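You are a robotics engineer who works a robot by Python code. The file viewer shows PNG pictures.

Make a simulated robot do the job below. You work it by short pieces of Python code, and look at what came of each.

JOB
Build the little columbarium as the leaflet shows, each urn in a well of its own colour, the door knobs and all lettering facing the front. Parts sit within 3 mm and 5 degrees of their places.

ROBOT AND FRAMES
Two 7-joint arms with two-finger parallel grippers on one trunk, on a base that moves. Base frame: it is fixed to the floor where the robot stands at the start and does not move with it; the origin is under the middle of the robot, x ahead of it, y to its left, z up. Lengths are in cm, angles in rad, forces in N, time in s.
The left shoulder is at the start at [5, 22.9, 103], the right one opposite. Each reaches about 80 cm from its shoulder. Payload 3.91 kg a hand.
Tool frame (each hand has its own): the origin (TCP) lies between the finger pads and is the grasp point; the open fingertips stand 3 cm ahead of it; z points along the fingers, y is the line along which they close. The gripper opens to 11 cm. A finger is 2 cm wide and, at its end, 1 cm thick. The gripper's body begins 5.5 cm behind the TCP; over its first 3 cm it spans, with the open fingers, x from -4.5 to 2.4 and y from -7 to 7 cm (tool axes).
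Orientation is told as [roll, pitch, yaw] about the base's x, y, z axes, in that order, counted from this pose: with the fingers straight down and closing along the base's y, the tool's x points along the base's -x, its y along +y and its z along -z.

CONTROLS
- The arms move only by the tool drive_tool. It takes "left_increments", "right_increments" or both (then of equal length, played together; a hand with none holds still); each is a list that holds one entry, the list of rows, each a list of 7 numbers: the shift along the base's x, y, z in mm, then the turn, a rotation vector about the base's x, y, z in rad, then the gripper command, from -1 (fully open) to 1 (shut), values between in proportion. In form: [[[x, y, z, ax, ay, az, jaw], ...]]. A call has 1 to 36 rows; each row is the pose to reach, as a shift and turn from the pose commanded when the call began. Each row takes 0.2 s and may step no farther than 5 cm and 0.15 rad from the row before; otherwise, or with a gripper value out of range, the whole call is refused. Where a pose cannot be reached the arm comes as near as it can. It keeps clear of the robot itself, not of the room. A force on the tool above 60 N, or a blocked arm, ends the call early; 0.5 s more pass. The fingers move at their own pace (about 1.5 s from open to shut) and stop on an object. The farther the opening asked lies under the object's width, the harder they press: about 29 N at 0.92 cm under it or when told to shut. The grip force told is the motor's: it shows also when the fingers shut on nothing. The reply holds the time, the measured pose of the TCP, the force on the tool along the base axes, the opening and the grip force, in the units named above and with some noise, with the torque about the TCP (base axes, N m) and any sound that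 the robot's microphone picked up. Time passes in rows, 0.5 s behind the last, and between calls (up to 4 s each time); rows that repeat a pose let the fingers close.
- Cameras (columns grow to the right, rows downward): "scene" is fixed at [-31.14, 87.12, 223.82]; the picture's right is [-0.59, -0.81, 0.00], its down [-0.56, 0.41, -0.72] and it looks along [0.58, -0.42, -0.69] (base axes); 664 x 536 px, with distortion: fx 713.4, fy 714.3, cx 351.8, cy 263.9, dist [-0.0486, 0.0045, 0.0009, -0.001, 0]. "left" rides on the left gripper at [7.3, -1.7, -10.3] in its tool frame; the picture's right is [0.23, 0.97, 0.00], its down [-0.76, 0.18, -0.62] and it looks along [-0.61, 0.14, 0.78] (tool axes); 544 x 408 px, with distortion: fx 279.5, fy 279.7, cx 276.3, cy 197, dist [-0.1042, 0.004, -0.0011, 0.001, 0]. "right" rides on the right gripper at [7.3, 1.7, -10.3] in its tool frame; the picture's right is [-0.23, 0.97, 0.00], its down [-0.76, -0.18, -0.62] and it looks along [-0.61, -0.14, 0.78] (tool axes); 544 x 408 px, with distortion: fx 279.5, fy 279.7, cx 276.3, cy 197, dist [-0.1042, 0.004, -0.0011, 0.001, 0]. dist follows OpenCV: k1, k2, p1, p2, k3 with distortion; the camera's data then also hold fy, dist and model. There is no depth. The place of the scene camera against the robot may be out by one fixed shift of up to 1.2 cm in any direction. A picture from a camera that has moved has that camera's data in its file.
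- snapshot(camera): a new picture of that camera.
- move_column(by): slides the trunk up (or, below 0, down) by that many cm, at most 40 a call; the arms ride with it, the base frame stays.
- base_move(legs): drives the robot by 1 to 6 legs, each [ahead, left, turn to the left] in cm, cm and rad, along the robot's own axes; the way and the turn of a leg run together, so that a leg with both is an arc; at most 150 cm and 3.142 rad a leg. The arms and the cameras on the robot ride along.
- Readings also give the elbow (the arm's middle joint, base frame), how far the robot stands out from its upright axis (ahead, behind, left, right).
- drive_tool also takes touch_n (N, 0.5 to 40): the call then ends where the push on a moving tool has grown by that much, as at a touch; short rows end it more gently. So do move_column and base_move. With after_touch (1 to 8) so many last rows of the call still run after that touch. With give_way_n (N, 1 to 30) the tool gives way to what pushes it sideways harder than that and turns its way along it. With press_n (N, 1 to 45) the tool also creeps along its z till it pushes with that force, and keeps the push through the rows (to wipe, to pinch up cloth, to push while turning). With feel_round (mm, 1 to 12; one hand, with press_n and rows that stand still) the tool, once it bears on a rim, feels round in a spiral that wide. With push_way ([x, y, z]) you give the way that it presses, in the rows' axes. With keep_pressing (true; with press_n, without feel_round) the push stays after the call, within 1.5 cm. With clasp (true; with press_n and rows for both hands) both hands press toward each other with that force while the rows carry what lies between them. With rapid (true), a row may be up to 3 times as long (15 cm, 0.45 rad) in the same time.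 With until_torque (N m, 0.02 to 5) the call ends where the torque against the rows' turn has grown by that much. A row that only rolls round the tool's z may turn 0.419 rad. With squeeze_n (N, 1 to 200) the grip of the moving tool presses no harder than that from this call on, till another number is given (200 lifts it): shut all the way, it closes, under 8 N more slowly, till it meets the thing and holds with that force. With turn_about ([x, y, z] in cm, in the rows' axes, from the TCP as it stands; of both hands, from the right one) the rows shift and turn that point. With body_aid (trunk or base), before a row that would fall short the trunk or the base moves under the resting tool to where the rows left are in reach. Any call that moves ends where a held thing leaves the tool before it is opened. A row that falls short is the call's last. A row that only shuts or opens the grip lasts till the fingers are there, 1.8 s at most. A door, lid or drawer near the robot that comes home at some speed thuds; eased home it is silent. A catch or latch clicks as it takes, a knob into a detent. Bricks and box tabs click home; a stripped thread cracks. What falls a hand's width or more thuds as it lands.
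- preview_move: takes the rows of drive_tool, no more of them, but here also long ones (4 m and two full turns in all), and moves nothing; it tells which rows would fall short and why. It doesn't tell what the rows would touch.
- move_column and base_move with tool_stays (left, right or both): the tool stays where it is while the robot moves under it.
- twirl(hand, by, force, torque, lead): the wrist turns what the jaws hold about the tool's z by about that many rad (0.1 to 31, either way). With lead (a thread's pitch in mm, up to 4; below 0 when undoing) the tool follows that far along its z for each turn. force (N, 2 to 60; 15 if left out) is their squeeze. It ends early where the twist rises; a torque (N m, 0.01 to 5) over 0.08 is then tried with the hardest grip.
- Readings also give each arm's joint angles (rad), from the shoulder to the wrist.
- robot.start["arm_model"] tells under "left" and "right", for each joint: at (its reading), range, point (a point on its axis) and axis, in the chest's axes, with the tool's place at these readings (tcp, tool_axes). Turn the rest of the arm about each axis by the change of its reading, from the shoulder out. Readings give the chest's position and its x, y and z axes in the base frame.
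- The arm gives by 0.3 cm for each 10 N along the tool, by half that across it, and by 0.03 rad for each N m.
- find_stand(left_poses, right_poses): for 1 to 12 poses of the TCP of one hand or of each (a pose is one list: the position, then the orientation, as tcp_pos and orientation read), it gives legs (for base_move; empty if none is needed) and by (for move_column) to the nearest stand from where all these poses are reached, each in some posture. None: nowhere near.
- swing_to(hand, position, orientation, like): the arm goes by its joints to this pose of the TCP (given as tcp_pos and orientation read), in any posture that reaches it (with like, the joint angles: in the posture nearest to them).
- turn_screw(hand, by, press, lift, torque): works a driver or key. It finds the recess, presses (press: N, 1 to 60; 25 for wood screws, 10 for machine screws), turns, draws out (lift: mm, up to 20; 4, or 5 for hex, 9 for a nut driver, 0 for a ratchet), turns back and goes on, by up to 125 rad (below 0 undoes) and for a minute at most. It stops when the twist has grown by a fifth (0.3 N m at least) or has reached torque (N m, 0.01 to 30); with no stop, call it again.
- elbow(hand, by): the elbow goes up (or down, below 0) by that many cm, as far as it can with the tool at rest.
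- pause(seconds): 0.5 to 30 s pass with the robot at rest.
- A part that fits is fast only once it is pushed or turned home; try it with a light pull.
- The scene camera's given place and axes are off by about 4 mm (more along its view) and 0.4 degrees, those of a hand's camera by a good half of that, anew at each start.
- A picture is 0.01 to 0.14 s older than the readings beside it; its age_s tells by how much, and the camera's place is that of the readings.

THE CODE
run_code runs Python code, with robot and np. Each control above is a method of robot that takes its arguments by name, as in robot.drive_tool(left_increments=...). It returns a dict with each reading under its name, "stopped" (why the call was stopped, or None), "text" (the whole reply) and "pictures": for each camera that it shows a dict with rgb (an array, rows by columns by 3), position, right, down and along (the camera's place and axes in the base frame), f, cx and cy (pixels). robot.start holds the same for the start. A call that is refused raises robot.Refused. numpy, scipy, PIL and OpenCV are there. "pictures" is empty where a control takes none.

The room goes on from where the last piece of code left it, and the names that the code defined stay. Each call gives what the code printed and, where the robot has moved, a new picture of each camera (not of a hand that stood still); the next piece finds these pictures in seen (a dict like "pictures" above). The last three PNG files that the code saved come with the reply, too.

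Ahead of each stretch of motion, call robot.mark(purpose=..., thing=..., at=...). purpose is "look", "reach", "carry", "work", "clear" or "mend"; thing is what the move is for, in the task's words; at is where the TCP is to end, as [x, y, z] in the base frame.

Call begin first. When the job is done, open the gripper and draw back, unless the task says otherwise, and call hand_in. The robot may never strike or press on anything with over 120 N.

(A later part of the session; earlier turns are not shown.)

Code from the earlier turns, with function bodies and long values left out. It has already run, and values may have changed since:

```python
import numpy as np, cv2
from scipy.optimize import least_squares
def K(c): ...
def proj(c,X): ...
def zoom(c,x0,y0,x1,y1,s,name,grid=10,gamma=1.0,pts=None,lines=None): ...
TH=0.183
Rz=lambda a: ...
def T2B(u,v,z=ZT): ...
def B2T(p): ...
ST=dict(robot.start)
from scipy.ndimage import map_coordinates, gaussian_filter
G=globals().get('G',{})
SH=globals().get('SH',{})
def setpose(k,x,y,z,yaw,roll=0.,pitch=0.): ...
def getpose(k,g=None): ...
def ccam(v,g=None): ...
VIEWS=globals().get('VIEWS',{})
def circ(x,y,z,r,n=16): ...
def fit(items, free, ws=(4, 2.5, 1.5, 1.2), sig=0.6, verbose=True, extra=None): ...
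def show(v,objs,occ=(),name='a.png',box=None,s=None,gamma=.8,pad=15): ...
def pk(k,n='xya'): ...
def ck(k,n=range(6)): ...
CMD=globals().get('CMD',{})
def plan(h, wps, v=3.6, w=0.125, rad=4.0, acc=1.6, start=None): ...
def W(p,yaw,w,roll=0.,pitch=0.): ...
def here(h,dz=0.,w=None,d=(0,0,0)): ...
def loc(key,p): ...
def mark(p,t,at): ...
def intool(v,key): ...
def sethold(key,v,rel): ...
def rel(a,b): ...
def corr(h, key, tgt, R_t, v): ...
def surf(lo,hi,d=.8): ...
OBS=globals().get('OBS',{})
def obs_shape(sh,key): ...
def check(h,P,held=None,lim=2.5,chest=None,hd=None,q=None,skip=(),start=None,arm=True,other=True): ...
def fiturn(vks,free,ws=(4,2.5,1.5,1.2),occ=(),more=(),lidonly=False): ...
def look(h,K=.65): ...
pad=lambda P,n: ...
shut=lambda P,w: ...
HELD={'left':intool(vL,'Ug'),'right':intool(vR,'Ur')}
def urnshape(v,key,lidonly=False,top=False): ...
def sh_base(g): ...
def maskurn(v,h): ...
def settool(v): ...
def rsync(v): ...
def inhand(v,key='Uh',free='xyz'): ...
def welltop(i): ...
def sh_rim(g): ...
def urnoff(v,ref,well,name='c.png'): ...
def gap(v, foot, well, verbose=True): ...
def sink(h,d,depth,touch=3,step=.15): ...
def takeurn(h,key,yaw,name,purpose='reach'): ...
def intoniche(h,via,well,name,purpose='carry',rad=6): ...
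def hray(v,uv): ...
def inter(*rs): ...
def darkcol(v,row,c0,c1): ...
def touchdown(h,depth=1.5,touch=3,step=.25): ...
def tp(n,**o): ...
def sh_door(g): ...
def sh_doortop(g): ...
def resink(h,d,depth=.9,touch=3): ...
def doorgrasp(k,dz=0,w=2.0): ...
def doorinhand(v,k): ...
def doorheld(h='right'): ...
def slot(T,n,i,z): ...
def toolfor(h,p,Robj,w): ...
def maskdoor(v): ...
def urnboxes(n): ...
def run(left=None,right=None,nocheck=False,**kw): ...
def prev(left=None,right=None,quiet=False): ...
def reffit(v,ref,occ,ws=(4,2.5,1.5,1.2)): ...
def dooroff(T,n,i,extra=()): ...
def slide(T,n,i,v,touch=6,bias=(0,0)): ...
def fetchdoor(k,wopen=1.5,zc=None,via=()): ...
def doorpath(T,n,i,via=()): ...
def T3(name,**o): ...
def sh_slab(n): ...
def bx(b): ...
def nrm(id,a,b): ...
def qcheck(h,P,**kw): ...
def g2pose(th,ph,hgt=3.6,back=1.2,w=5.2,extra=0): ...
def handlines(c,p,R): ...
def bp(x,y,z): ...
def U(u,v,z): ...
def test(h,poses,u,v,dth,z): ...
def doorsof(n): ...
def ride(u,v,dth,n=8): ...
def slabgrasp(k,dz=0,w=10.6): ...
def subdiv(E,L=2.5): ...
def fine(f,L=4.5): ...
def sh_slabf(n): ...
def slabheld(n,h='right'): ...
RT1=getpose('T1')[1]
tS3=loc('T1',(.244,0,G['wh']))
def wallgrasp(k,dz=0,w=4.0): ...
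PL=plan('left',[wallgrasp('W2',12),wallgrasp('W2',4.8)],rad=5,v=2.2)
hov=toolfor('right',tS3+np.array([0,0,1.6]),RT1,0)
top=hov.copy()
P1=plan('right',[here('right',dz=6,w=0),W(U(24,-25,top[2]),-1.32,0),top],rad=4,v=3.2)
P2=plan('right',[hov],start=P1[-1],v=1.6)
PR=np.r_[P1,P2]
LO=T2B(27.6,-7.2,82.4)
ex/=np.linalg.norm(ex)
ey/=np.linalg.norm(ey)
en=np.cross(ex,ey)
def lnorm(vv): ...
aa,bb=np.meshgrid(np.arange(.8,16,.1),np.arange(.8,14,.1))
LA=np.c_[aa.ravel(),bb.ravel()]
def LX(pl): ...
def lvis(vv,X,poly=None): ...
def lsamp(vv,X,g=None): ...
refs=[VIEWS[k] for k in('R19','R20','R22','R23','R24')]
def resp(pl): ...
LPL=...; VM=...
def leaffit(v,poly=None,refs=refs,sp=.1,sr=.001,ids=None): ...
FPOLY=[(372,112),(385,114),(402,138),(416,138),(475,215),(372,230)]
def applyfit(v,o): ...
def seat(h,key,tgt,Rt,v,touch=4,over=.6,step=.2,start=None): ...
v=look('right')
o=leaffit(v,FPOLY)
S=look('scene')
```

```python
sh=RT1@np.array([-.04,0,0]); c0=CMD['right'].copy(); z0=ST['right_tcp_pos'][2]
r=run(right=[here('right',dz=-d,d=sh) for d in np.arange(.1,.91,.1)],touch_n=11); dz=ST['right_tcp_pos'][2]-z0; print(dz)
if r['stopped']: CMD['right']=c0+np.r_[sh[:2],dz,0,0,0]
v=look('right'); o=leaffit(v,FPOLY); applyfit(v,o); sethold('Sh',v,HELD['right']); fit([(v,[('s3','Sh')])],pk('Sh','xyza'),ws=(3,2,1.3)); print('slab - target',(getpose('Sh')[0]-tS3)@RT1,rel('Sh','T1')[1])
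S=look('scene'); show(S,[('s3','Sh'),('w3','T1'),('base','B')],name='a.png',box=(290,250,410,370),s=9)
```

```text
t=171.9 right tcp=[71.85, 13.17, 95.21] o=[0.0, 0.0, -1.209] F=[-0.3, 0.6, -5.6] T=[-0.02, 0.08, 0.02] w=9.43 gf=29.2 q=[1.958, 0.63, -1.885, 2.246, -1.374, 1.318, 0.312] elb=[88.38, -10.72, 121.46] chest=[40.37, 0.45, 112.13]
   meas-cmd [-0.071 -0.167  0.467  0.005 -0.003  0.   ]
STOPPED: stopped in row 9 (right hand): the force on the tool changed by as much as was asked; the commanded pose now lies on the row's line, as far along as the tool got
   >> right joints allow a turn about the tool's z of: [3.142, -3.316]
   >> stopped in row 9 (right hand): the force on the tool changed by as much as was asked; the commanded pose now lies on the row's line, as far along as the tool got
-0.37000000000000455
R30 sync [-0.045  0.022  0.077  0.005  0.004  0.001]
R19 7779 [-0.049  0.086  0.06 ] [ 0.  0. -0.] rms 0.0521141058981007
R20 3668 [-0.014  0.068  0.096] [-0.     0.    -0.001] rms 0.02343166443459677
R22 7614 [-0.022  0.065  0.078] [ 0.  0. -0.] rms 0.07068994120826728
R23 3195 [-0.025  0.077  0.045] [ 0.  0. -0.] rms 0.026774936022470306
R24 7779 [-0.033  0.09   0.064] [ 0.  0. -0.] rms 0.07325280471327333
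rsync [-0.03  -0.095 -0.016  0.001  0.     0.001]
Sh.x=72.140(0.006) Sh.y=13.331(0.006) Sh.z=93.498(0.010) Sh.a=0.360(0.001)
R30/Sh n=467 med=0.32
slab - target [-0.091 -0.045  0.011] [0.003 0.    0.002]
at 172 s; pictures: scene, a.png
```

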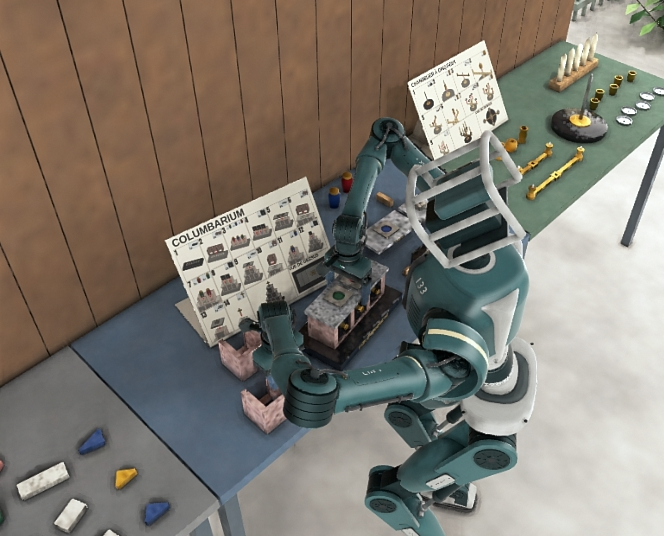

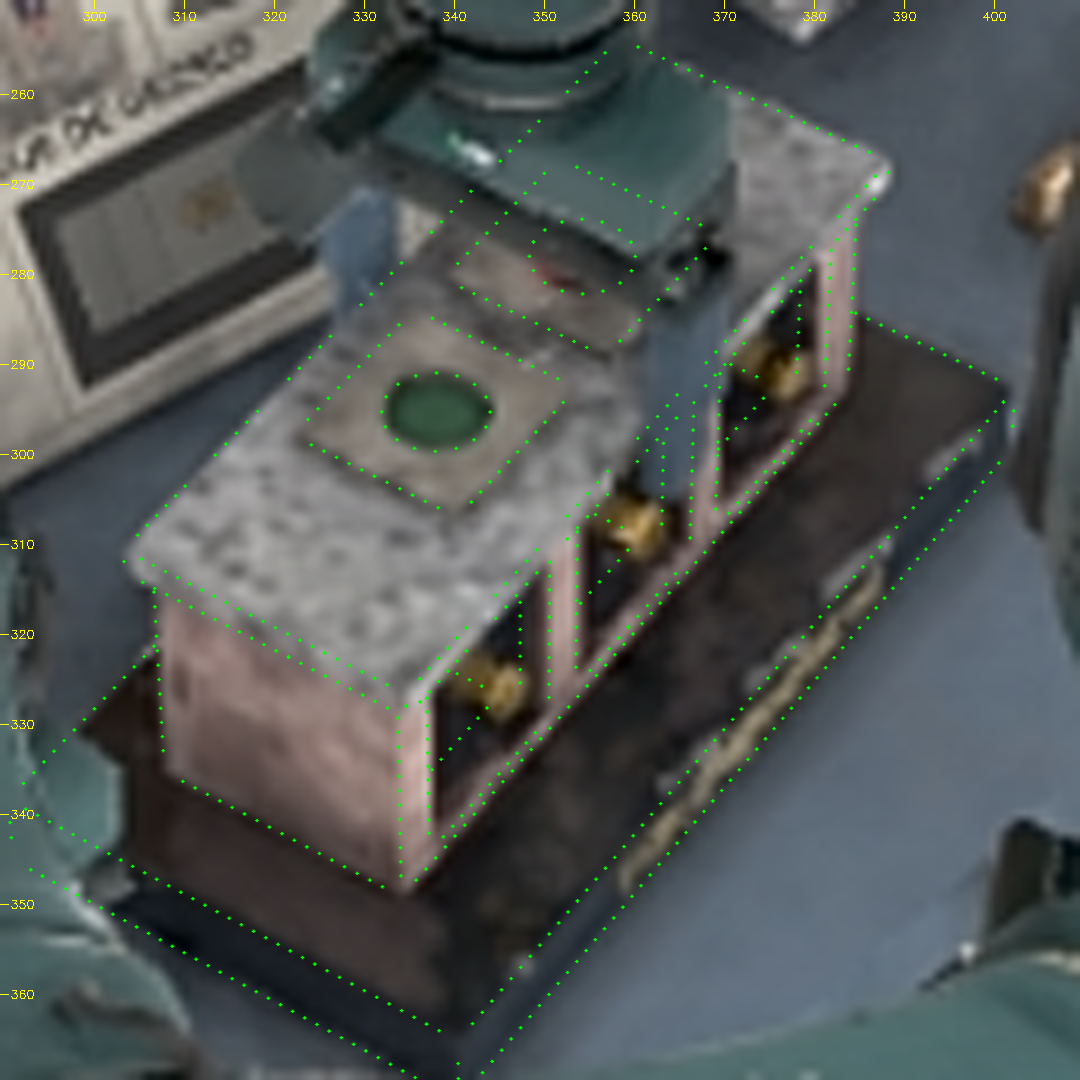

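```python
setpose('P1',*getpose('Sh')[0][:2],tS3[2],G['Sh.a'])
OBS['P1']=obs_shape('s3','P1')
vl=look('left'); w0=getpose('W2')[0].copy(); a0=G['W2.a']
fit([(vl,[('w2','W2'),('base','B'),('w3','T1')],[('s3','P1')])],pk('W2')+ck(vl['id']),ws=(4,3,2,1.3)); print(getpose('W2')[0]-w0,G['W2.a']-a0,rsync(vl))
show(vl,[('w2','W2'),('base','B'),('w3','T1')],[('s3','P1')],name='a.png',box=(110,0,544,230),s=3)
OBS['w2']=obs_shape('w2','W2')
for k,kk in(('redF','Ur2'),('blueR','Ub2'),('green2','Ug2')): OBS[k]=[(getpose(kk)[0],np.eye(3),np.array([-1.9,-1.9,0]),np.array([1.9,1.9,6.7]))]
q0=np.array([1.5,.9,-1.6,1.1,-.7,.7,-1.])
for th in(.7,.85,1.0):
  for ph in(.1,.2,.3):
    g=g2pose(th,ph,hgt=3.8,back=1.0); s,o=qcheck('right',[g],start=g,q=q0,other=False,skip=('green2',),lim=3.0); print(th,ph,s)
```

```text
L36 sync [ 0.017  0.101  0.02   0.003 -0.001  0.006]
W2.x=59.654(0.027) W2.y=41.451(0.030) W2.a=3.322(0.001)
L36/W2 n=792 med=0.26 | L36/B n=127 med=0.49 | L36/T1 n=63 med=0.13
[-0.001  0.122  0.   ] -0.0014446379378942886 [ 0.034 -0.049  0.043  0.001  0.001 -0.   ]
0.7 0.1 right 1 rows; near: {('finger', 'table'): (1.55, 0), ('finger', 'wall'): (2.33, 0), ('finger', 'leaf'): (2.71, 0), ('body', 'wall'): (0.99, 0), ('body', 'strut'): (2.72, 0), ('camera', 'wall'): (2.13, 0), ('forearm', 'leaf'): (0.44, 0)} ik err 0.0 q end [ 1.422  0.613 -1.716  0.654 -0.798  0.971 -1.191]
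0.7 0.2 right 1 rows; near: {('finger', 'table'): (1.55, 0), ('finger', 'wall'): (2.63, 0), ('finger', 'leaf'): (2.76, 0), ('body', 'wall'): (1.3, 0), ('body', 'strut'): (2.04, 0), ('camera', 'wall'): (1.97, 0), ('forearm', 'leaf'): (0.31, 0)} ik err 0.0 q end [ 1.446  0.666 -1.763  0.787 -0.838  0.85  -1.034]
0.7 0.3 right 1 rows; near: {('finger', 'table'): (1.55, 0), ('finger', 'wall'): (2.63, 0), ('finger', 'leaf'): (2.84, 0), ('body', 'wall'): (1.66, 0), ('body', 'strut'): (1.3, 0), ('camera', 'wall'): (1.85, 0), ('forearm', 'leaf'): (0.08, 0)} ik err 0.0 q end [ 1.479  0.702 -1.825  0.892 -0.887  0.741 -0.87 ]
0.85 0.1 right 1 rows; near: {('finger', 'table'): (1.66, 0), ('finger', 'wall'): (2.39, 0), ('finger', 'leaf'): (2.74, 0), ('body', 'wall'): (1.09, 0), ('body', 'strut'): (2.46, 0), ('camera', 'wall'): (2.36, 0), ('forearm', 'leaf'): (2.49, 0)} ik err 0.0 q end [ 1.345  0.66  -1.606  0.68  -0.699  0.927 -1.318]
0.85 0.2 right 1 rows; near: {('finger', 'table'): (1.66, 0), ('finger', 'wall'): (2.68, 0), ('finger', 'leaf'): (2.82, 0), ('body', 'wall'): (1.49, 0), ('body', 'strut'): (1.61, 0), ('camera', 'wall'): (2.41, 0), ('forearm', 'leaf'): (2.45, 0)} ik err 0.0 q end [ 1.361  0.722 -1.649  0.827 -0.738  0.782 -1.174]
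0.85 0.3 right 1 rows; near: {('finger', 'table'): (1.66, 0), ('finger', 'wall'): (2.6, 0), ('finger', 'leaf'): (2.93, 0), ('body', 'wall'): (1.95, 0), ('body', 'strut'): (0.88, 0), ('camera', 'wall'): (2.51, 0), ('forearm', 'leaf'): (2.09, 0)} ik err 0.0 q end [ 1.389  0.765 -1.713  0.944 -0.788  0.647 -1.018]
1.0 0.1 right 1 rows; near: {('finger', 'table'): (1.81, 0), ('finger', 'wall'): (2.45, 0), ('finger', 'leaf'): (2.79, 0), ('body', 'wall'): (1.18, 0), ('body', 'leaf'): (2.83, 0), ('body', 'strut'): (2.09, 0), ('camera', 'wall'): (2.58, 0)} ik err 0.0 q end [ 1.256  0.678 -1.482  0.667 -0.589  0.92  -1.466]
1.0 0.2 right 1 rows; near: {('finger', 'table'): (1.81, 0), ('finger', 'wall'): (2.71, 0), ('finger', 'leaf'): (2.9, 0), ('body', 'wall'): (1.67, 0), ('body', 'leaf'): (2.79, 0), ('body', 'strut'): (1.23, 0), ('camera', 'wall'): (2.86, 0)} ik err 0.0 q end [ 1.253  0.75  -1.508  0.833 -0.621  0.751 -1.346]
1.0 0.3 right 1 rows; near: {('finger', 'table'): (1.81, 0), ('finger', 'wall'): (2.58, 0), ('body', 'wall'): (2.21, 0), ('body', 'leaf'): (2.79, 0), ('body', 'strut'): (0.57, 0)} ik err 0.0 q end [ 1.264  0.801 -1.552  0.962 -0.666  0.594 -1.214]
at 172 s; pictures: a.png
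```

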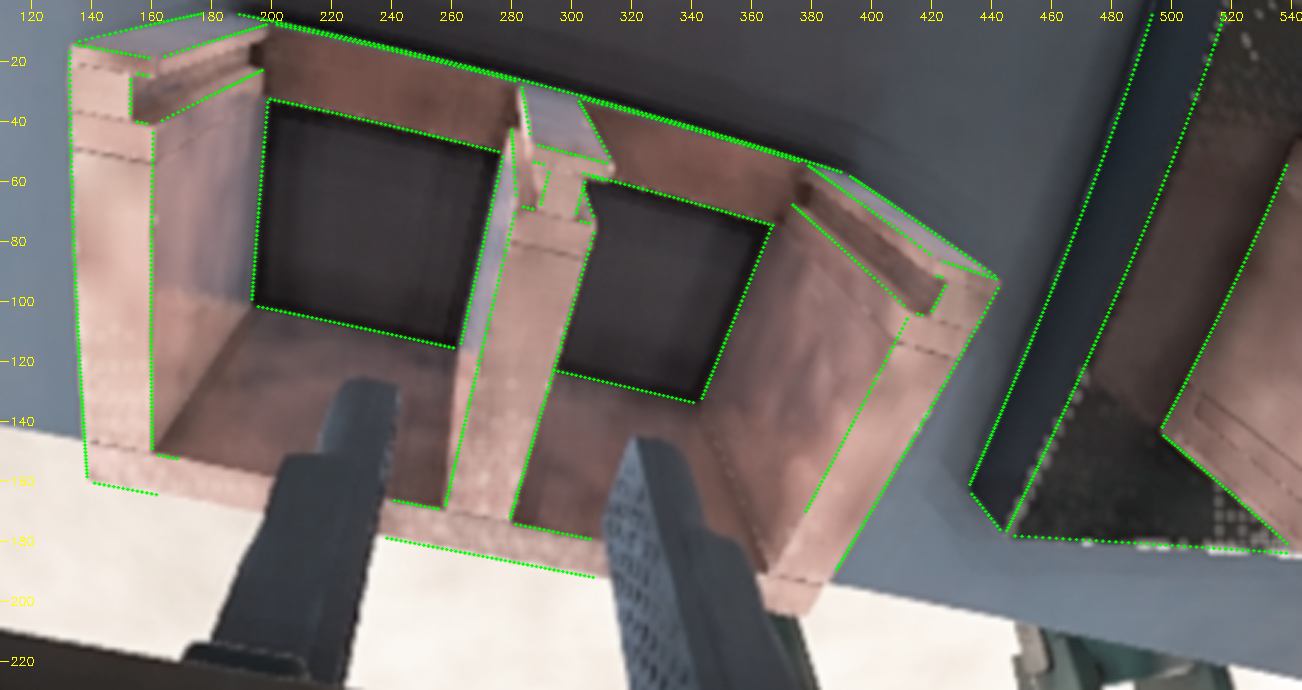

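```python
TH2,PH2=.92,.2
def g2p(d=0,dz=0,w=5.2):
    g=g2pose(TH2,PH2,hgt=3.8,back=1.0,w=w); g[:3]+=-d*(Rz(TH)@np.array([np.sin(PH2),np.cos(PH2),0]))+np.array([0,0,dz]); return g
o=here('right',w=10.4); up=o.copy(); up[2]=101.5
pre=g2p(11,2.0)
wps=[up,W(U(27,-15,101.5),-1.38,8,0,.15),W(U(46,-19,96),-1.55,5.6,0,.75),pre]
PR=np.r_[[o],plan('right',wps,start=o,rad=4)]
check('right',PR,lim=4)
PA=plan('right',[g2p(5,.3),g2p()],start=pre,v=1.6); check('right',PA,start=pre,q=np.array([1.3,.7,-1.6,1.1,-.6,.7,-1.3]),lim=3,skip=('green2',))
g=wallgrasp('W2',0,3.2); PL=shut(plan('left',[wallgrasp('W2',3,3.6),g],v=1.6,rad=1),0); check('left',PL)
print(len(PR),len(PL),prev(left=pad(PL,len(PR)),right=PR,quiet=True)['text'][:300])
print(np.round([np.r_[B2T(p[:3]),p[4:]] for p in PR],1))
```

```text
right 20 rows; near: {('finger', 'w3'): (-0.33, 0), ('finger', 'P1'): (-0.35, 0), ('camera', 'leaf'): (3.63, 12), ('finger', 'leaf'): (3.76, 19), ('finger', 'table'): (3.72, 19), ('body', 'wall'): (3.76, 19)} ik err 0.0 q end [ 1.481  1.055 -1.864  1.115 -0.456  0.755 -1.394]
right 9 rows; near: {('finger', 'table'): (1.72, 8), ('body', 'wall'): (1.58, 8), ('finger', 'leaf'): (2.78, 5), ('body', 'strut'): (1.55, 8), ('camera', 'wall'): (2.62, 8), ('finger', 'wall'): (2.69, 8)} ik err 0.0 q end [ 1.332  0.738 -1.632  0.834 -0.641  0.753 -1.268]
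left 6 rows; near: {('finger', 'w2'): (-0.69, 5)} ik err 0.0 q end [ 2.012  0.749 -2.217  2.012 -1.406  1.142  0.595]
20 6 every row is in reach
[[ 14.6   3.4  95.3   0.   -1.2  10.4]
 [ 14.6   3.4  96.4   0.   -1.2  10.4]
 [ 14.7   3.2  99.6   0.   -1.2  10.4]
 [ 16.3   0.9 101.4   0.   -1.2  10.1]
 [ 18.2  -2.  101.5   0.   -1.3   9.7]
 [ 20.2  -5.  101.5   0.1  -1.3   9.3]
 [ 22.2  -7.9 101.5   0.1  -1.3   8.9]
 [ 24.2 -10.9 101.5   0.1  -1.3   8.5]
 [ 26.4 -13.6 101.4   0.2  -1.4   8.1]
 [ 29.4 -15.4 100.8   0.2  -1.4   7.7]
 [ 32.8 -16.2  99.8   0.3  -1.4   7.3]
 [ 36.1 -16.9  98.9   0.4  -1.5   6.8]
 [ 39.5 -17.6  97.9   0.5  -1.5   6.4]
 [ 42.8 -18.3  96.9   0.6  -1.5   6. ]
 [ 46.  -17.8  95.5   0.7  -1.5   5.6]
 [ 47.9 -15.4  93.8   0.8  -1.6   5.5]
 [ 49.4 -12.6  92.1   0.8  -1.6   5.4]
 [ 50.8  -9.9  90.4   0.9  -1.6   5.3]
 [ 52.2  -7.4  88.9   0.9  -1.6   5.2]
 [ 52.6  -6.6  88.4   0.9  -1.6   5.2]]
at 172 s; pictures: scene
```

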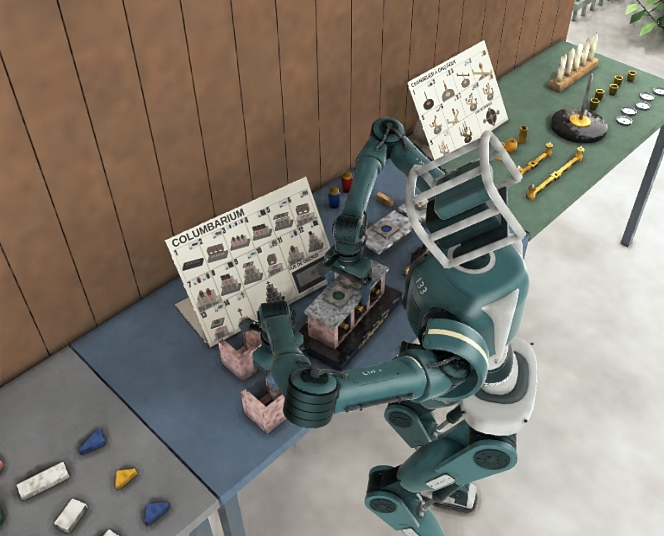

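```python
wps=[up,W(U(26,-16.5,101.5),-1.38,8,0,.15),W(U(46.5,-21,96.5),-1.55,5.6,0,.75),pre]
PR=np.r_[[o],plan('right',wps,start=o,rad=4)]; check('right',PR[1:],lim=4,start=o)
PL2=np.r_[[here('left')],PL]
mark('reach','green urn and two-niche wall',pre); run(left=pad(PL2,len(PR)),right=PR,squeeze_n=200)
v=look('right'); show(v,[urnshape(v,'Ug2')],name='a.png',box=(60,0,544,270),s=2.4)
vl=look('left'); setpose('Wh',*getpose('W2')[0],G['W2.a']); fit([(vl,[('w2','Wh')])],pk('Wh','xya'),ws=(4,3,2,1.3)); HELD['left']=intool(vl,'Wh'); print(HELD['left'][0],rel('Wh','W2'))
show(vl,[('w2','Wh')],name='b.png',box=(60,0,544,270),s=2.4)
```

```text
right 20 rows; near: {('finger', 'w3'): (1.06, 0), ('finger', 'P1'): (0.48, 1), ('finger', 'leaf'): (3.76, 19), ('finger', 'table'): (3.72, 19), ('body', 'wall'): (3.76, 19)} ik err 0.0 q end [ 1.5    1.052 -1.896  1.115 -0.43   0.751 -1.408]
t=176.8 left tcp=[58.76, 41.24, 89.86] o=[0.0, 0.0, -2.964] F=[-1.7, 0.7, 1.0] T=[-0.03, 0.3, -0.03] w=1.39 gf=29.6 q=[1.984, 0.768, -2.196, 2.018, -1.429, 1.157, 0.6] elb=[32.93, 50.72, 120.47] chest=[40.36, 0.35, 112.26]
   meas-cmd [-0.156 -0.077 -0.145  0.     0.    -0.003]
t=176.8 right tcp=[111.18, 10.45, 88.19] o=[0.012, 0.918, -1.58] F=[0.4, 0.8, -0.1] T=[-0.01, 0.01, 0.0] w=5.22 gf=0.0 q=[1.494, 1.042, -1.899, 1.108, -0.424, 0.744, -1.419] elb=[89.05, -22.25, 110.41] chest=[40.36, 0.35, 112.26]
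   meas-cmd [ 0.154  0.027 -0.22  -0.002 -0.007 -0.002]
   >> left joints allow a turn about the tool's z of: [3.491, -2.443]
   >> right joints allow a turn about the tool's z of: [4.712, -1.745]
R31 sync [ 0.075 -0.007 -0.012  0.012 -0.002  0.008]
L37 sync [-0.133  0.028 -0.029 -0.    -0.    -0.002]
Wh.x=59.603(0.004) Wh.y=41.480(0.004) Wh.a=3.321(0.001)
L37/Wh n=911 med=0.26
[0.834 0.012 7.971] (array([ 0.045, -0.037,  0.   ]), array([ 0.   ,  0.   , -0.001]))
at 177 s; pictures: scene, right, left, a.png, b.png
```

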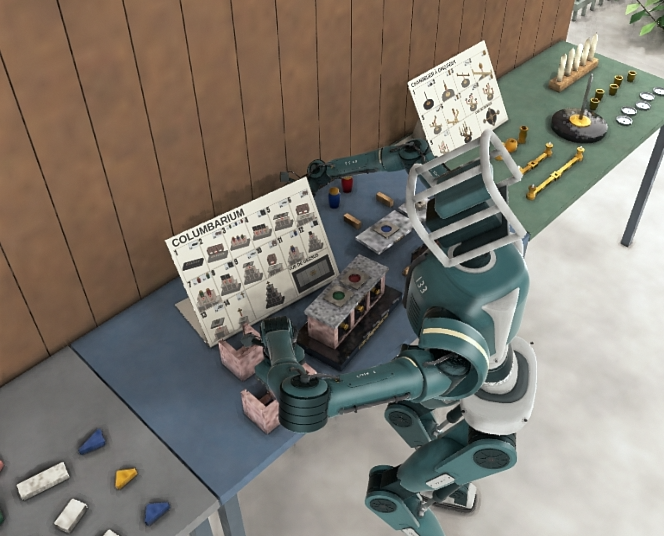

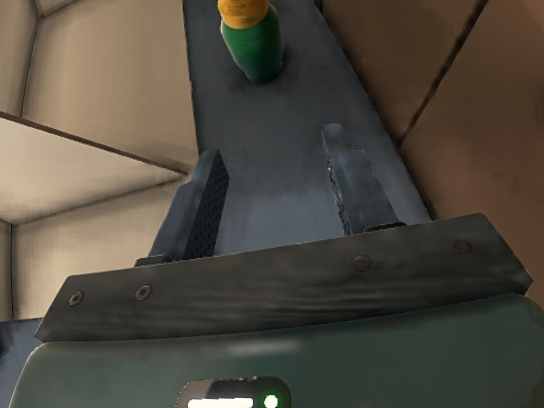

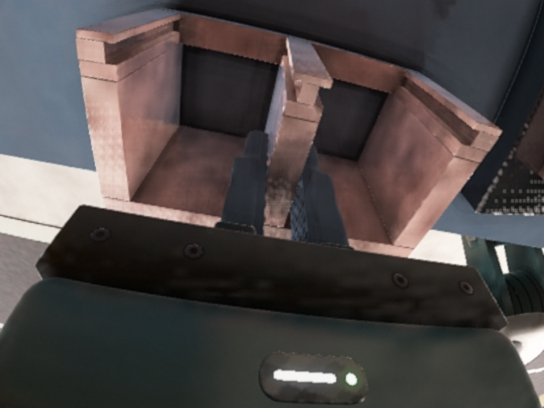

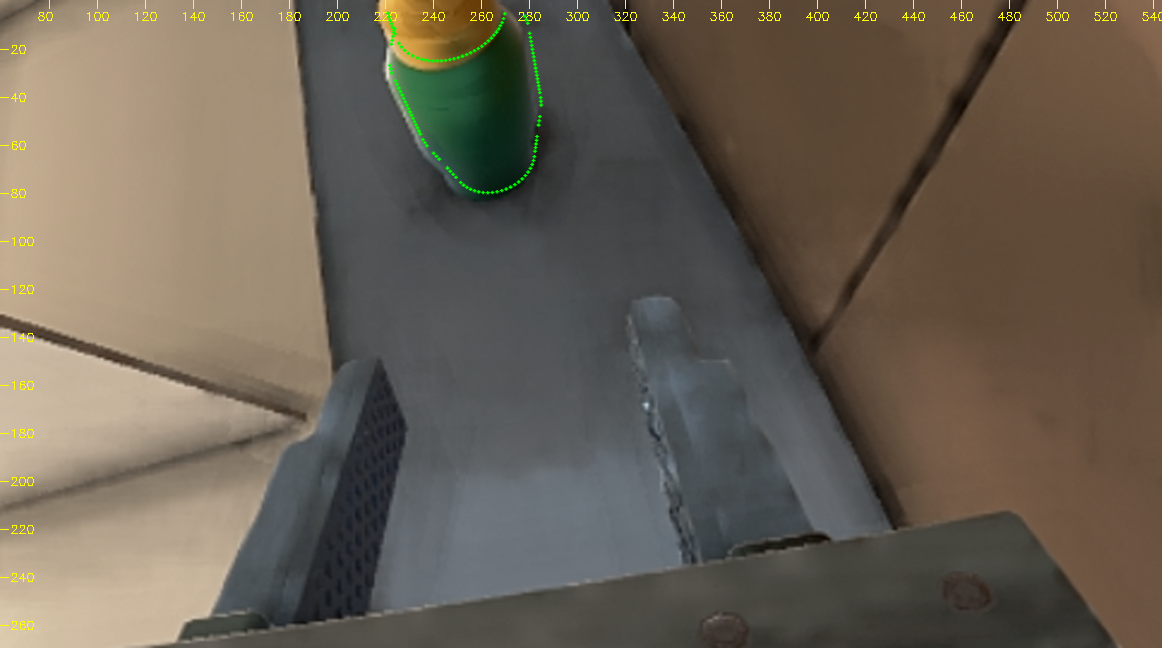

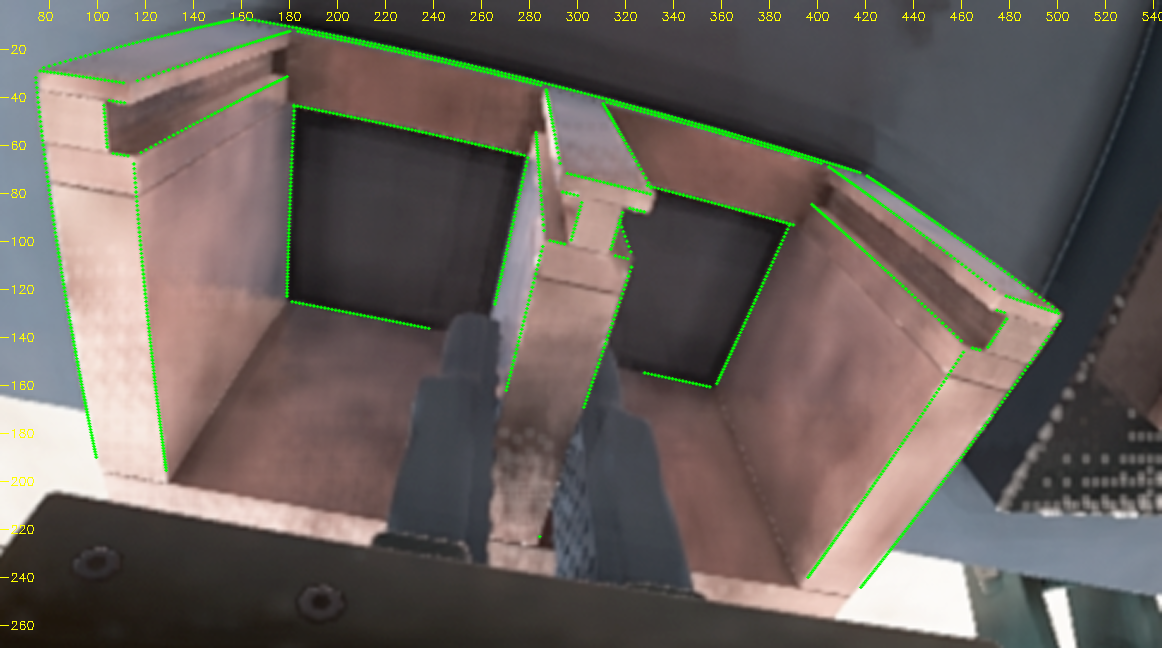

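```python
VR=v; G['Ug2.x']-=.05; G['Ug2.y']-=.2; fiturn([(VR,'Ug2')],pk('Ug2','xy')); print(B2T(getpose('Ug2')[0]))
def wallheld(n,h='left'):
    Wd=n*G['pitch']/2+.7; X=surf((-4.2,-Wd,0),(4,Wd,8.5),.8); return X@HELD[h][1].T+HELD[h][0]
RP1=getpose('P1')[1]; tW2=loc('P1',(-.244,0,G['st']))
hov=toolfor('left',tW2+np.array([0,0,1.3]),RP1,0); hov[5]=hov[5]%(2*np.pi); top=hov.copy(); top[2]+=1.8; print(hov)
up=here('left',w=0); up[2]=top[2]-2
mid=W(U(11,25,top[2]),2.2,0)
P1=plan('left',[up,mid,top],rad=4,v=3.2,w=.13); P2=plan('left',[hov],start=P1[-1],v=1.6); PL=np.r_[P1,P2]
check('left',PL,held=wallheld(2),skip=('w2',),lim=4); print(len(PL),prev(left=PL,quiet=True)['text'][:300])
print(np.round([np.r_[B2T(p[:3]),p[5:]] for p in PL],1))
```

```text
Ug2.x=111.057(0.019) Ug2.y=21.978(0.028)
R31/Ug2 n=61 med=0.24
[54.744  4.795 82.004]
[ 72.693  13.526 103.695  -0.     -0.      0.359   0.   ]
left 31 rows; near: {('held', 'table'): (0.26, 0), ('held', 'P1'): (0.8, 30), ('held', 'w3'): (2.24, 30)} ik err 0.0 q end [ 1.919 -0.06  -1.564  1.605 -1.224  1.545 -1.829]
31 every row is in reach
[[  6.9  33.4  91.    3.3   0. ]
 [  6.9  33.4  93.8   3.3   0. ]
 [  6.9  33.4  96.9   3.3   0. ]
 [  6.9  33.3 100.1   3.3   0. ]
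 [  7.3  32.5 102.6   3.2   0. ]
 [  7.7  31.6 103.6   3.1   0. ]
 [  8.2  30.6 104.1   3.    0. ]
 [  8.7  29.7 104.4   2.8   0. ]
 [  9.2  28.7 104.6   2.7   0. ]
 [  9.6  27.7 104.8   2.6   0. ]
 [ 10.1  26.7 105.    2.4   0. ]
 [ 10.5  25.6 105.2   2.3   0. ]
 [ 10.9  24.4 105.3   2.2   0. ]
 [ 11.3  23.2 105.4   2.1   0. ]
 [ 11.7  21.8 105.5   1.9   0. ]
 [ 12.   20.3 105.5   1.8   0. ]
 [ 12.3  18.8 105.5   1.7   0. ]
 [ 12.6  17.3 105.5   1.5   0. ]
 [ 12.9  15.8 105.5   1.4   0. ]
 [ 13.2  14.3 105.5   1.3   0. ]
 [ 13.5  12.8 105.5   1.2   0. ]
 [ 13.9  11.3 105.5   1.    0. ]
 [ 14.2   9.8 105.5   0.9   0. ]
 [ 14.5   8.3 105.5   0.8   0. ]
 [ 14.8   6.8 105.5   0.6   0. ]
 [ 15.1   5.3 105.5   0.5   0. ]
 [ 15.4   3.9 105.5   0.4   0. ]
 [ 15.5   3.5 105.5   0.4   0. ]
 [ 15.5   3.5 105.1   0.4   0. ]
 [ 15.5   3.5 104.1   0.4   0. ]
 [ 15.5   3.5 103.7   0.4   0. ]]
at 177 s; pictures: scene
```

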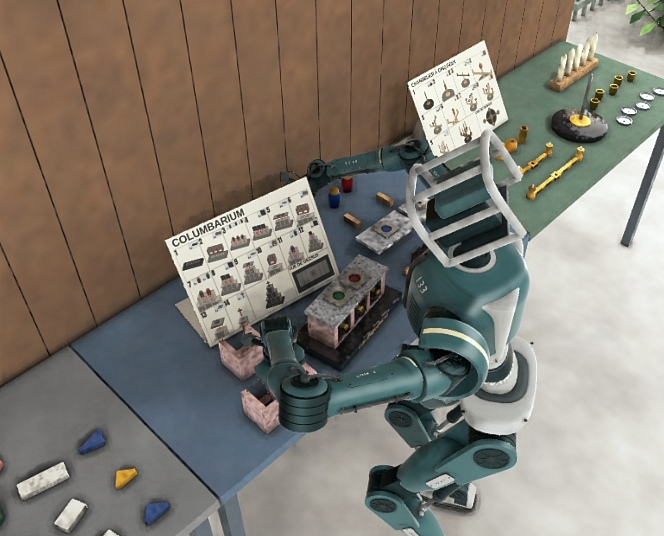

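```python
mark('carry','two-niche wall',hov); run(left=PL); OBS.pop('w2')
vl=look('left'); sethold('Wh',vl,HELD['left'])
fit([(vl,[('w2','Wh')])],pk('Wh','xyzarp'),ws=(4,3,2,1.3)); print('in hand',intool(vl,'Wh')[0],HELD['left'][0])
show(vl,[('w2','Wh'),('s3','P1'),('base','B')],[('w3','T1')],name='a.png',box=(0,0,544,270),s=2.4); zoom(vl,150,10,420,180,4.8,'b.png',gamma=.6)
```

```text
t=183.7 left tcp=[72.68, 13.31, 103.5] o=[-0.004, -0.001, 0.362] F=[-0.5, 0.4, -9.9] T=[0.0, -0.03, 0.0] w=1.39 gf=29.2 q=[1.911, -0.058, -1.555, 1.607, -1.23, 1.55, -1.819] elb=[54.09, 37.02, 122.6] chest=[40.49, 0.31, 111.98]
   meas-cmd [-0.013 -0.216 -0.195 -0.004 -0.002  0.003]
   >> left joints allow a turn about the tool's z of: [1.222, -5.061]
L38 sync [ 0.031 -0.21  -0.03  -0.005 -0.     0.003]
Wh.x=71.954(0.005) Wh.y=12.974(0.006) Wh.z=95.656(0.007) Wh.a=0.363(0.001) Wh.r=-0.006(0.001) Wh.p=0.002(0.001)
L38/Wh n=902 med=0.21
in hand [ 0.848 -0.008  8.008] [0.834 0.012 7.971]
at 184 s; pictures: scene, left, a.png, b.png
```

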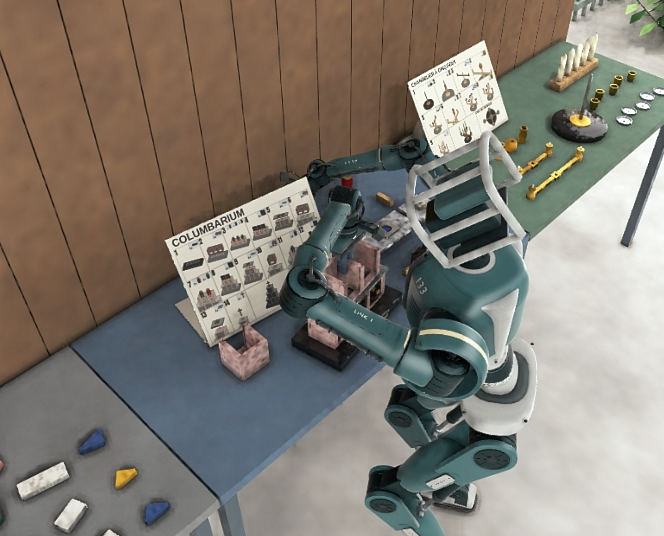

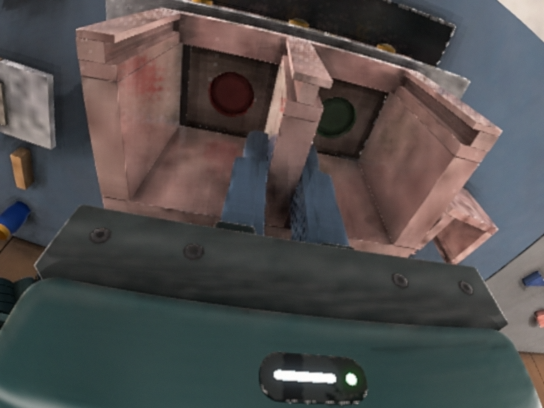

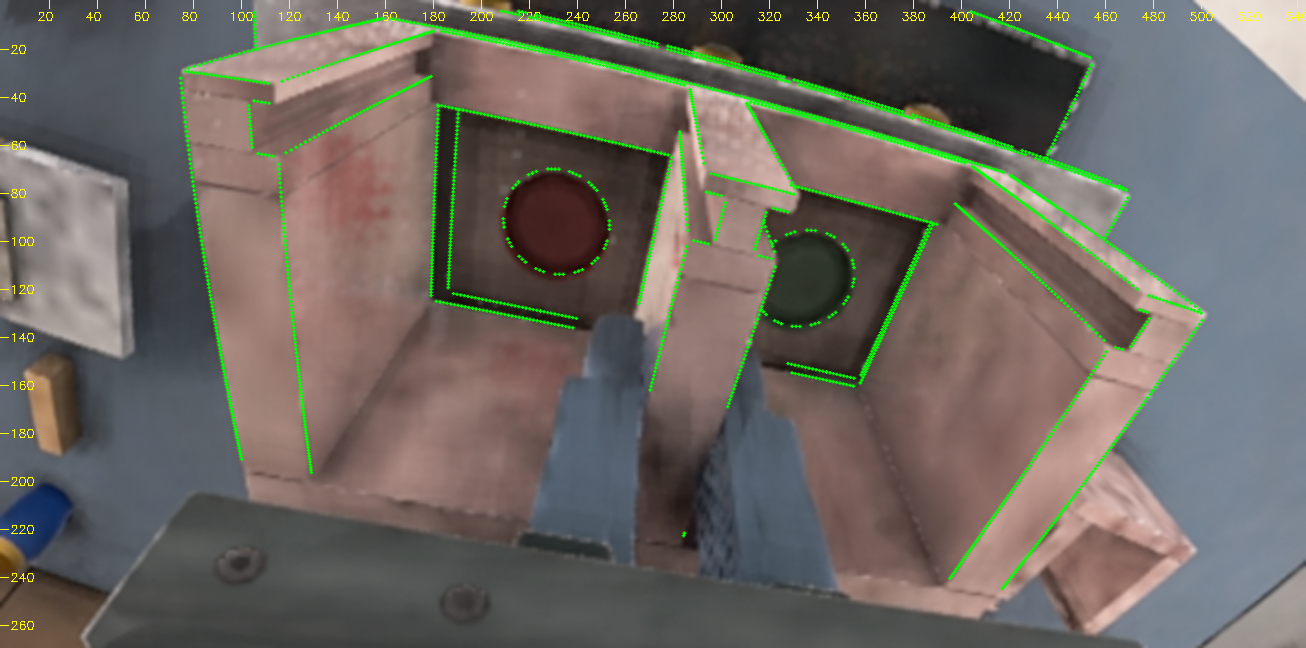

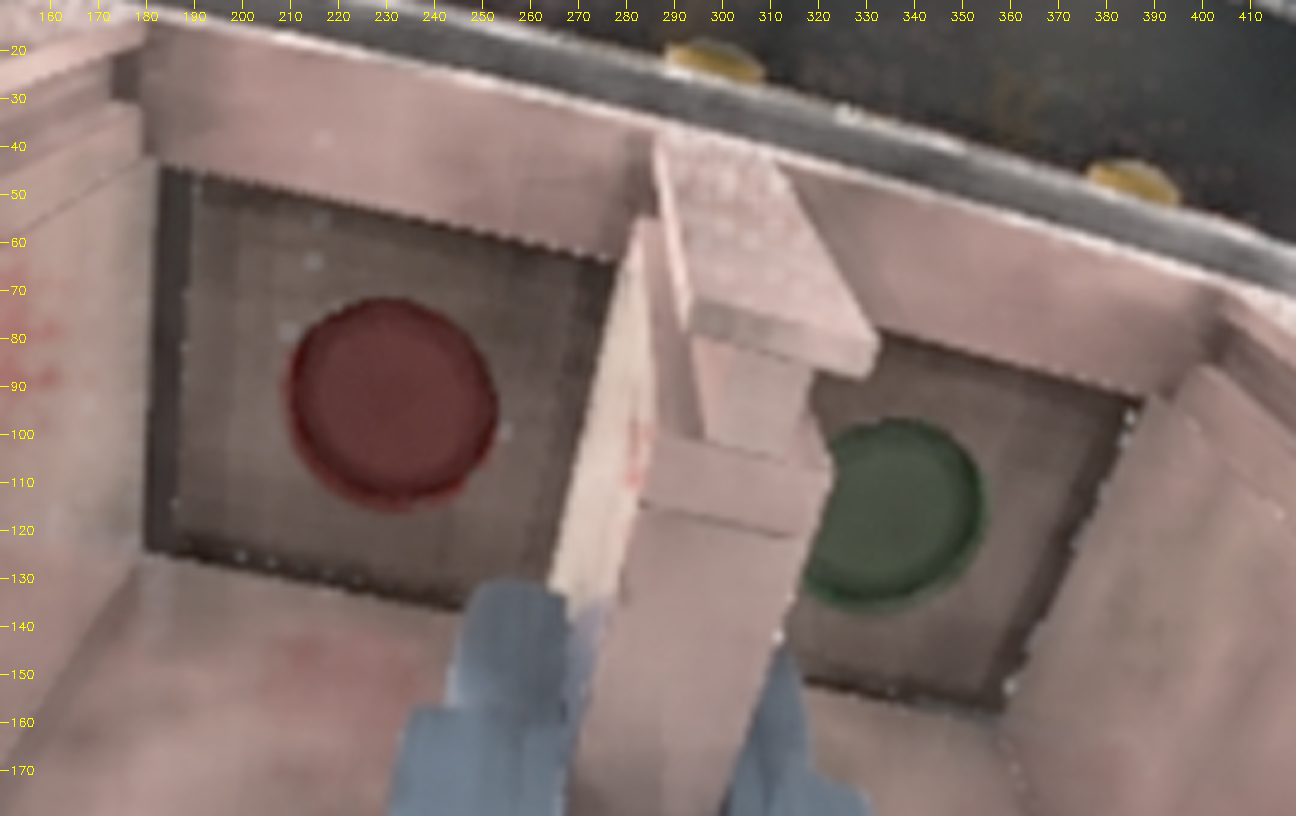

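```python
HELD['left']=intool(vl,'Wh')
fit([(vl,[('s3','P1'),('base','B')],[('w2','Wh'),('w3','T1'),('d3','T1')])],ck(vl['id']),ws=(4,3,2,1.3)); print(rsync(vl)); sethold('Wh',vl,HELD['left'])
print('wall - seat',(getpose('Wh')[0]-tW2)@RP1,rel('Wh','P1')[1])
# same, with the slab's pose left free against the camera (pads and wells only)
keep=dict(G); setpose('Px',*getpose('P1')[0],G['P1.a'])
fit([(vl,[('s3','Px')],[('w2','Wh')])],pk('Px','xya'),ws=(2,1.3)); print('slab refit',rel('Px','P1'))
show(vl,[('w2','Wh'),('s3','P1'),('base','B')],[('w3','T1')],name='a.png',box=(150,10,420,180),s=4.8,gamma=.55)
```

```text
L38/P1 n=358 med=0.66 | L38/B n=39 med=0.21
[-0.016 -0.017 -0.049 -0.001  0.    -0.   ]
wall - seat [-0.079 -0.283  1.184] [-0.007  0.002  0.003]
Px.x=72.142(0.010) Px.y=13.335(0.014) Px.a=0.360(0.002)
L38/Px n=356 med=0.63
slab refit (array([0.004, 0.002, 0.   ]), array([ 0.,  0., -0.]))
at 184 s; pictures: a.png
```

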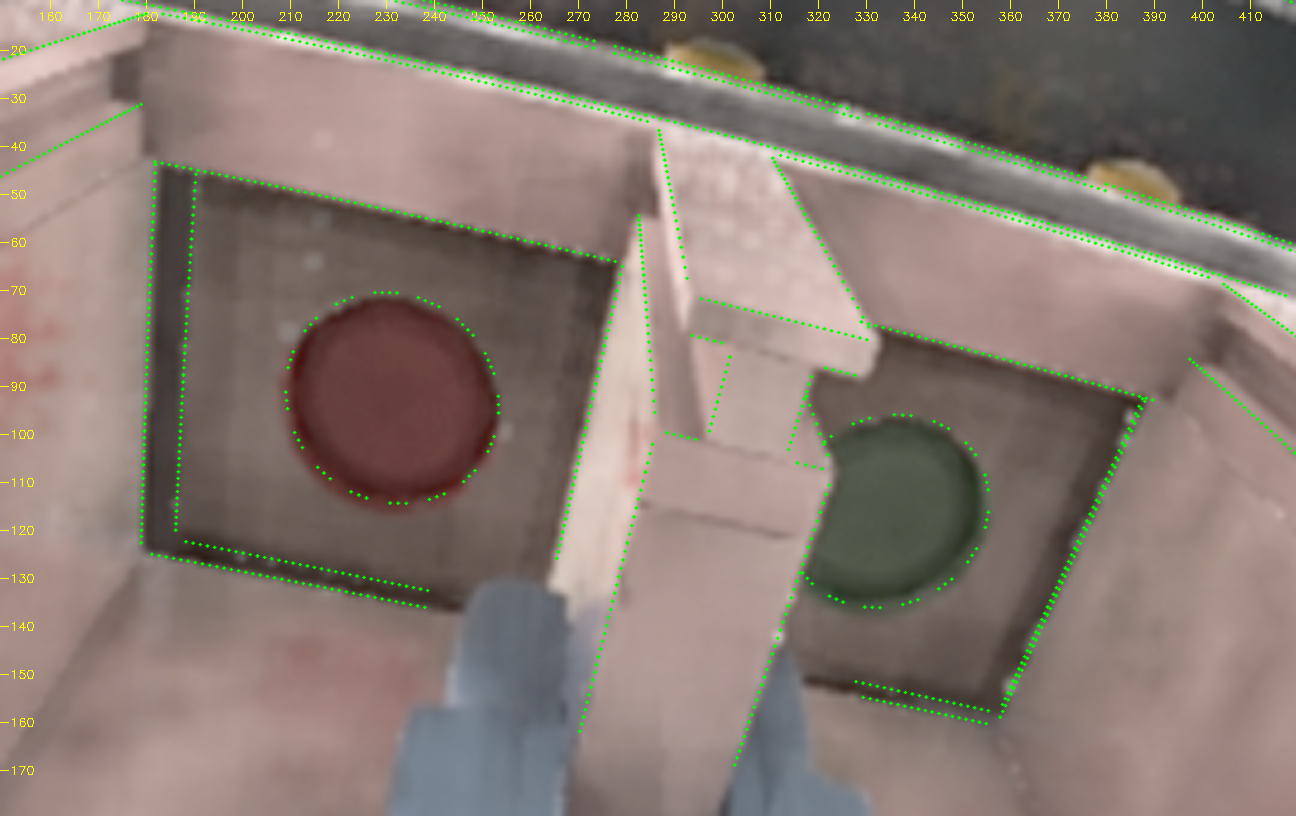

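```python
def sh_wells(n):
    def f(g):
        E=[]
        for i in range(n-1): E+=circ(0,(i-(n-2)/2)*g['pitch'],g['st']+g['sph'],1.55,n=32)
        return E,[]
    return f
for n in(2,3): SH[f'wl{n}']=sh_wells(n)
# centre of the coloured region (well floor + visible well side) against the model rim
def wellcentre(v,key,y,col):
    t,R=getpose(key); z=G['st']+G['sph']; s=50
    xs=np.arange(-2.2,2.2,1/s); X,Y=np.meshgrid(xs,xs+y,indexing='ij'); Pw=t+np.c_[X.ravel(),Y.ravel(),np.full(X.size,z)]@R.T; uv=proj(ccam(v),Pw)
    im=np.stack([map_coordinates(v['rgb'][...,k].astype(float),[uv[:,1],uv[:,0]],order=3) for k in range(3)],-1).reshape(X.shape+(3,))+3
    ch=np.log(im[...,col])-np.log(np.delete(im,col,-1).mean(-1)); rr=np.arange(1.1,2.0,.01); out=[]
    for a in np.arange(0,2*np.pi,np.pi/24):
        pr=map_coordinates(ch,[(rr*np.cos(a)+2.2)*s,(rr*np.sin(a)+2.2)*s],order=1); hi=pr[:20].mean(); lo=pr[-15:].mean()
        if hi-lo<.08: continue
        j=len(rr)-1-np.argmax(pr[::-1]>(hi+lo)/2); out.append((rr[j]*np.cos(a),rr[j]*np.sin(a)))
    Q=np.array(out); s_=least_squares(lambda x:np.hypot(*(Q-x[:2]).T)-x[2],[0,0,1.5],loss='soft_l1',f_scale=.02); return np.round(s_.x,3),len(Q)
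print(wellcentre(vl,'P1',-3.705,0),wellcentre(vl,'P1',3.705,1))
print('ref',wellcentre(VIEWS['R30'],'Sh',3.705,1),wellcentre(VIEWS['R26'],'S3',3.705,1),wellcentre(VIEWS['R26'],'S3',-3.705,0))
```

```text
(array([ 0.095, -0.009,  1.533]), 48) (array([0.067, 0.005, 1.514]), 39)
code133:14: RuntimeWarning: invalid value encountered in log
  ch=np.log(im[...,col])-np.log(np.delete(im,col,-1).mean(-1)); rr=np.arange(1.1,2.0,.01); out=[]
ref (array([-0.014,  0.018,  1.516]), 48) (array([0.005, 0.023, 1.524]), 48) (array([-0.012,  0.006,  1.525]), 48)
at 184 s; pictures: none, as the robot has not moved
```

```python
mark('carry','two-niche wall',CMD['left'][:3]-np.array([0,0,1.2]))
z=seat('left','Wh',tW2+RP1@np.array([.045,0,0]),RP1,vl,touch=8,start=1.05,step=.15,over=.6)
def wallcheck(n,ref,occ,tgt,Rt,name='a.png',box=(150,10,420,180)):
    vl=look('left'); sethold('Wh',vl,HELD['left']); fit([(vl,[(f'w{n}','Wh')])],pk('Wh','xyzarp'),ws=(3,2,1.3),verbose=False); a=intool(vl,'Wh'); print('in hand',a[0]); 
    fit([(vl,ref,[(f'w{n}','Wh')]+occ)],ck(vl['id']),ws=(3,2,1.3)); print(rsync(vl)); sethold('Wh',vl,a); HELD['left']=a
    print('wall - seat',(getpose('Wh')[0]-tgt)@Rt,rel('Wh',ref[0][1])[1]); zoom(vl,*box,4.8,name,gamma=.55); return vl
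vl=wallcheck(2,[('s3','P1'),('base','B')],[('w3','T1'),('d3','T1')],tW2,RP1)
```

```text
t=186.6 left tcp=[72.69, 13.6, 102.38] o=[-0.001, -0.002, 0.36] F=[-0.6, 0.2, -8.4] T=[-0.01, -0.03, 0.01] w=1.39 gf=29.2 q=[1.894, -0.054, -1.574, 1.621, -1.251, 1.536, -1.819] elb=[53.89, 37.11, 121.96] chest=[40.48, 0.3, 111.98]
   meas-cmd [-0.04   0.051  0.547 -0.002 -0.001  0.001]
STOPPED: stopped in row 12 (left hand): the force on the tool changed by as much as was asked; the commanded pose now lies on the row's line, as far along as the tool got
   >> left joints allow a turn about the tool's z of: [1.222, -5.236]
   >> stopped in row 12 (left hand): the force on the tool changed by as much as was asked; the commanded pose now lies on the row's line, as far along as the tool got
now above the seat by 0.06
L39 sync [-0.075  0.002 -0.024 -0.001  0.001  0.001]
in hand [0.848 0.024 8.005]

L39/P1 n=460 med=0.47 | L39/B n=39 med=0.59
[ 0.023 -0.004  0.003  0.001 -0.001 -0.001]
wall - seat [-0.007  0.047  0.044] [0.001 0.    0.   ]
at 187 s; pictures: scene, left, a.png
```

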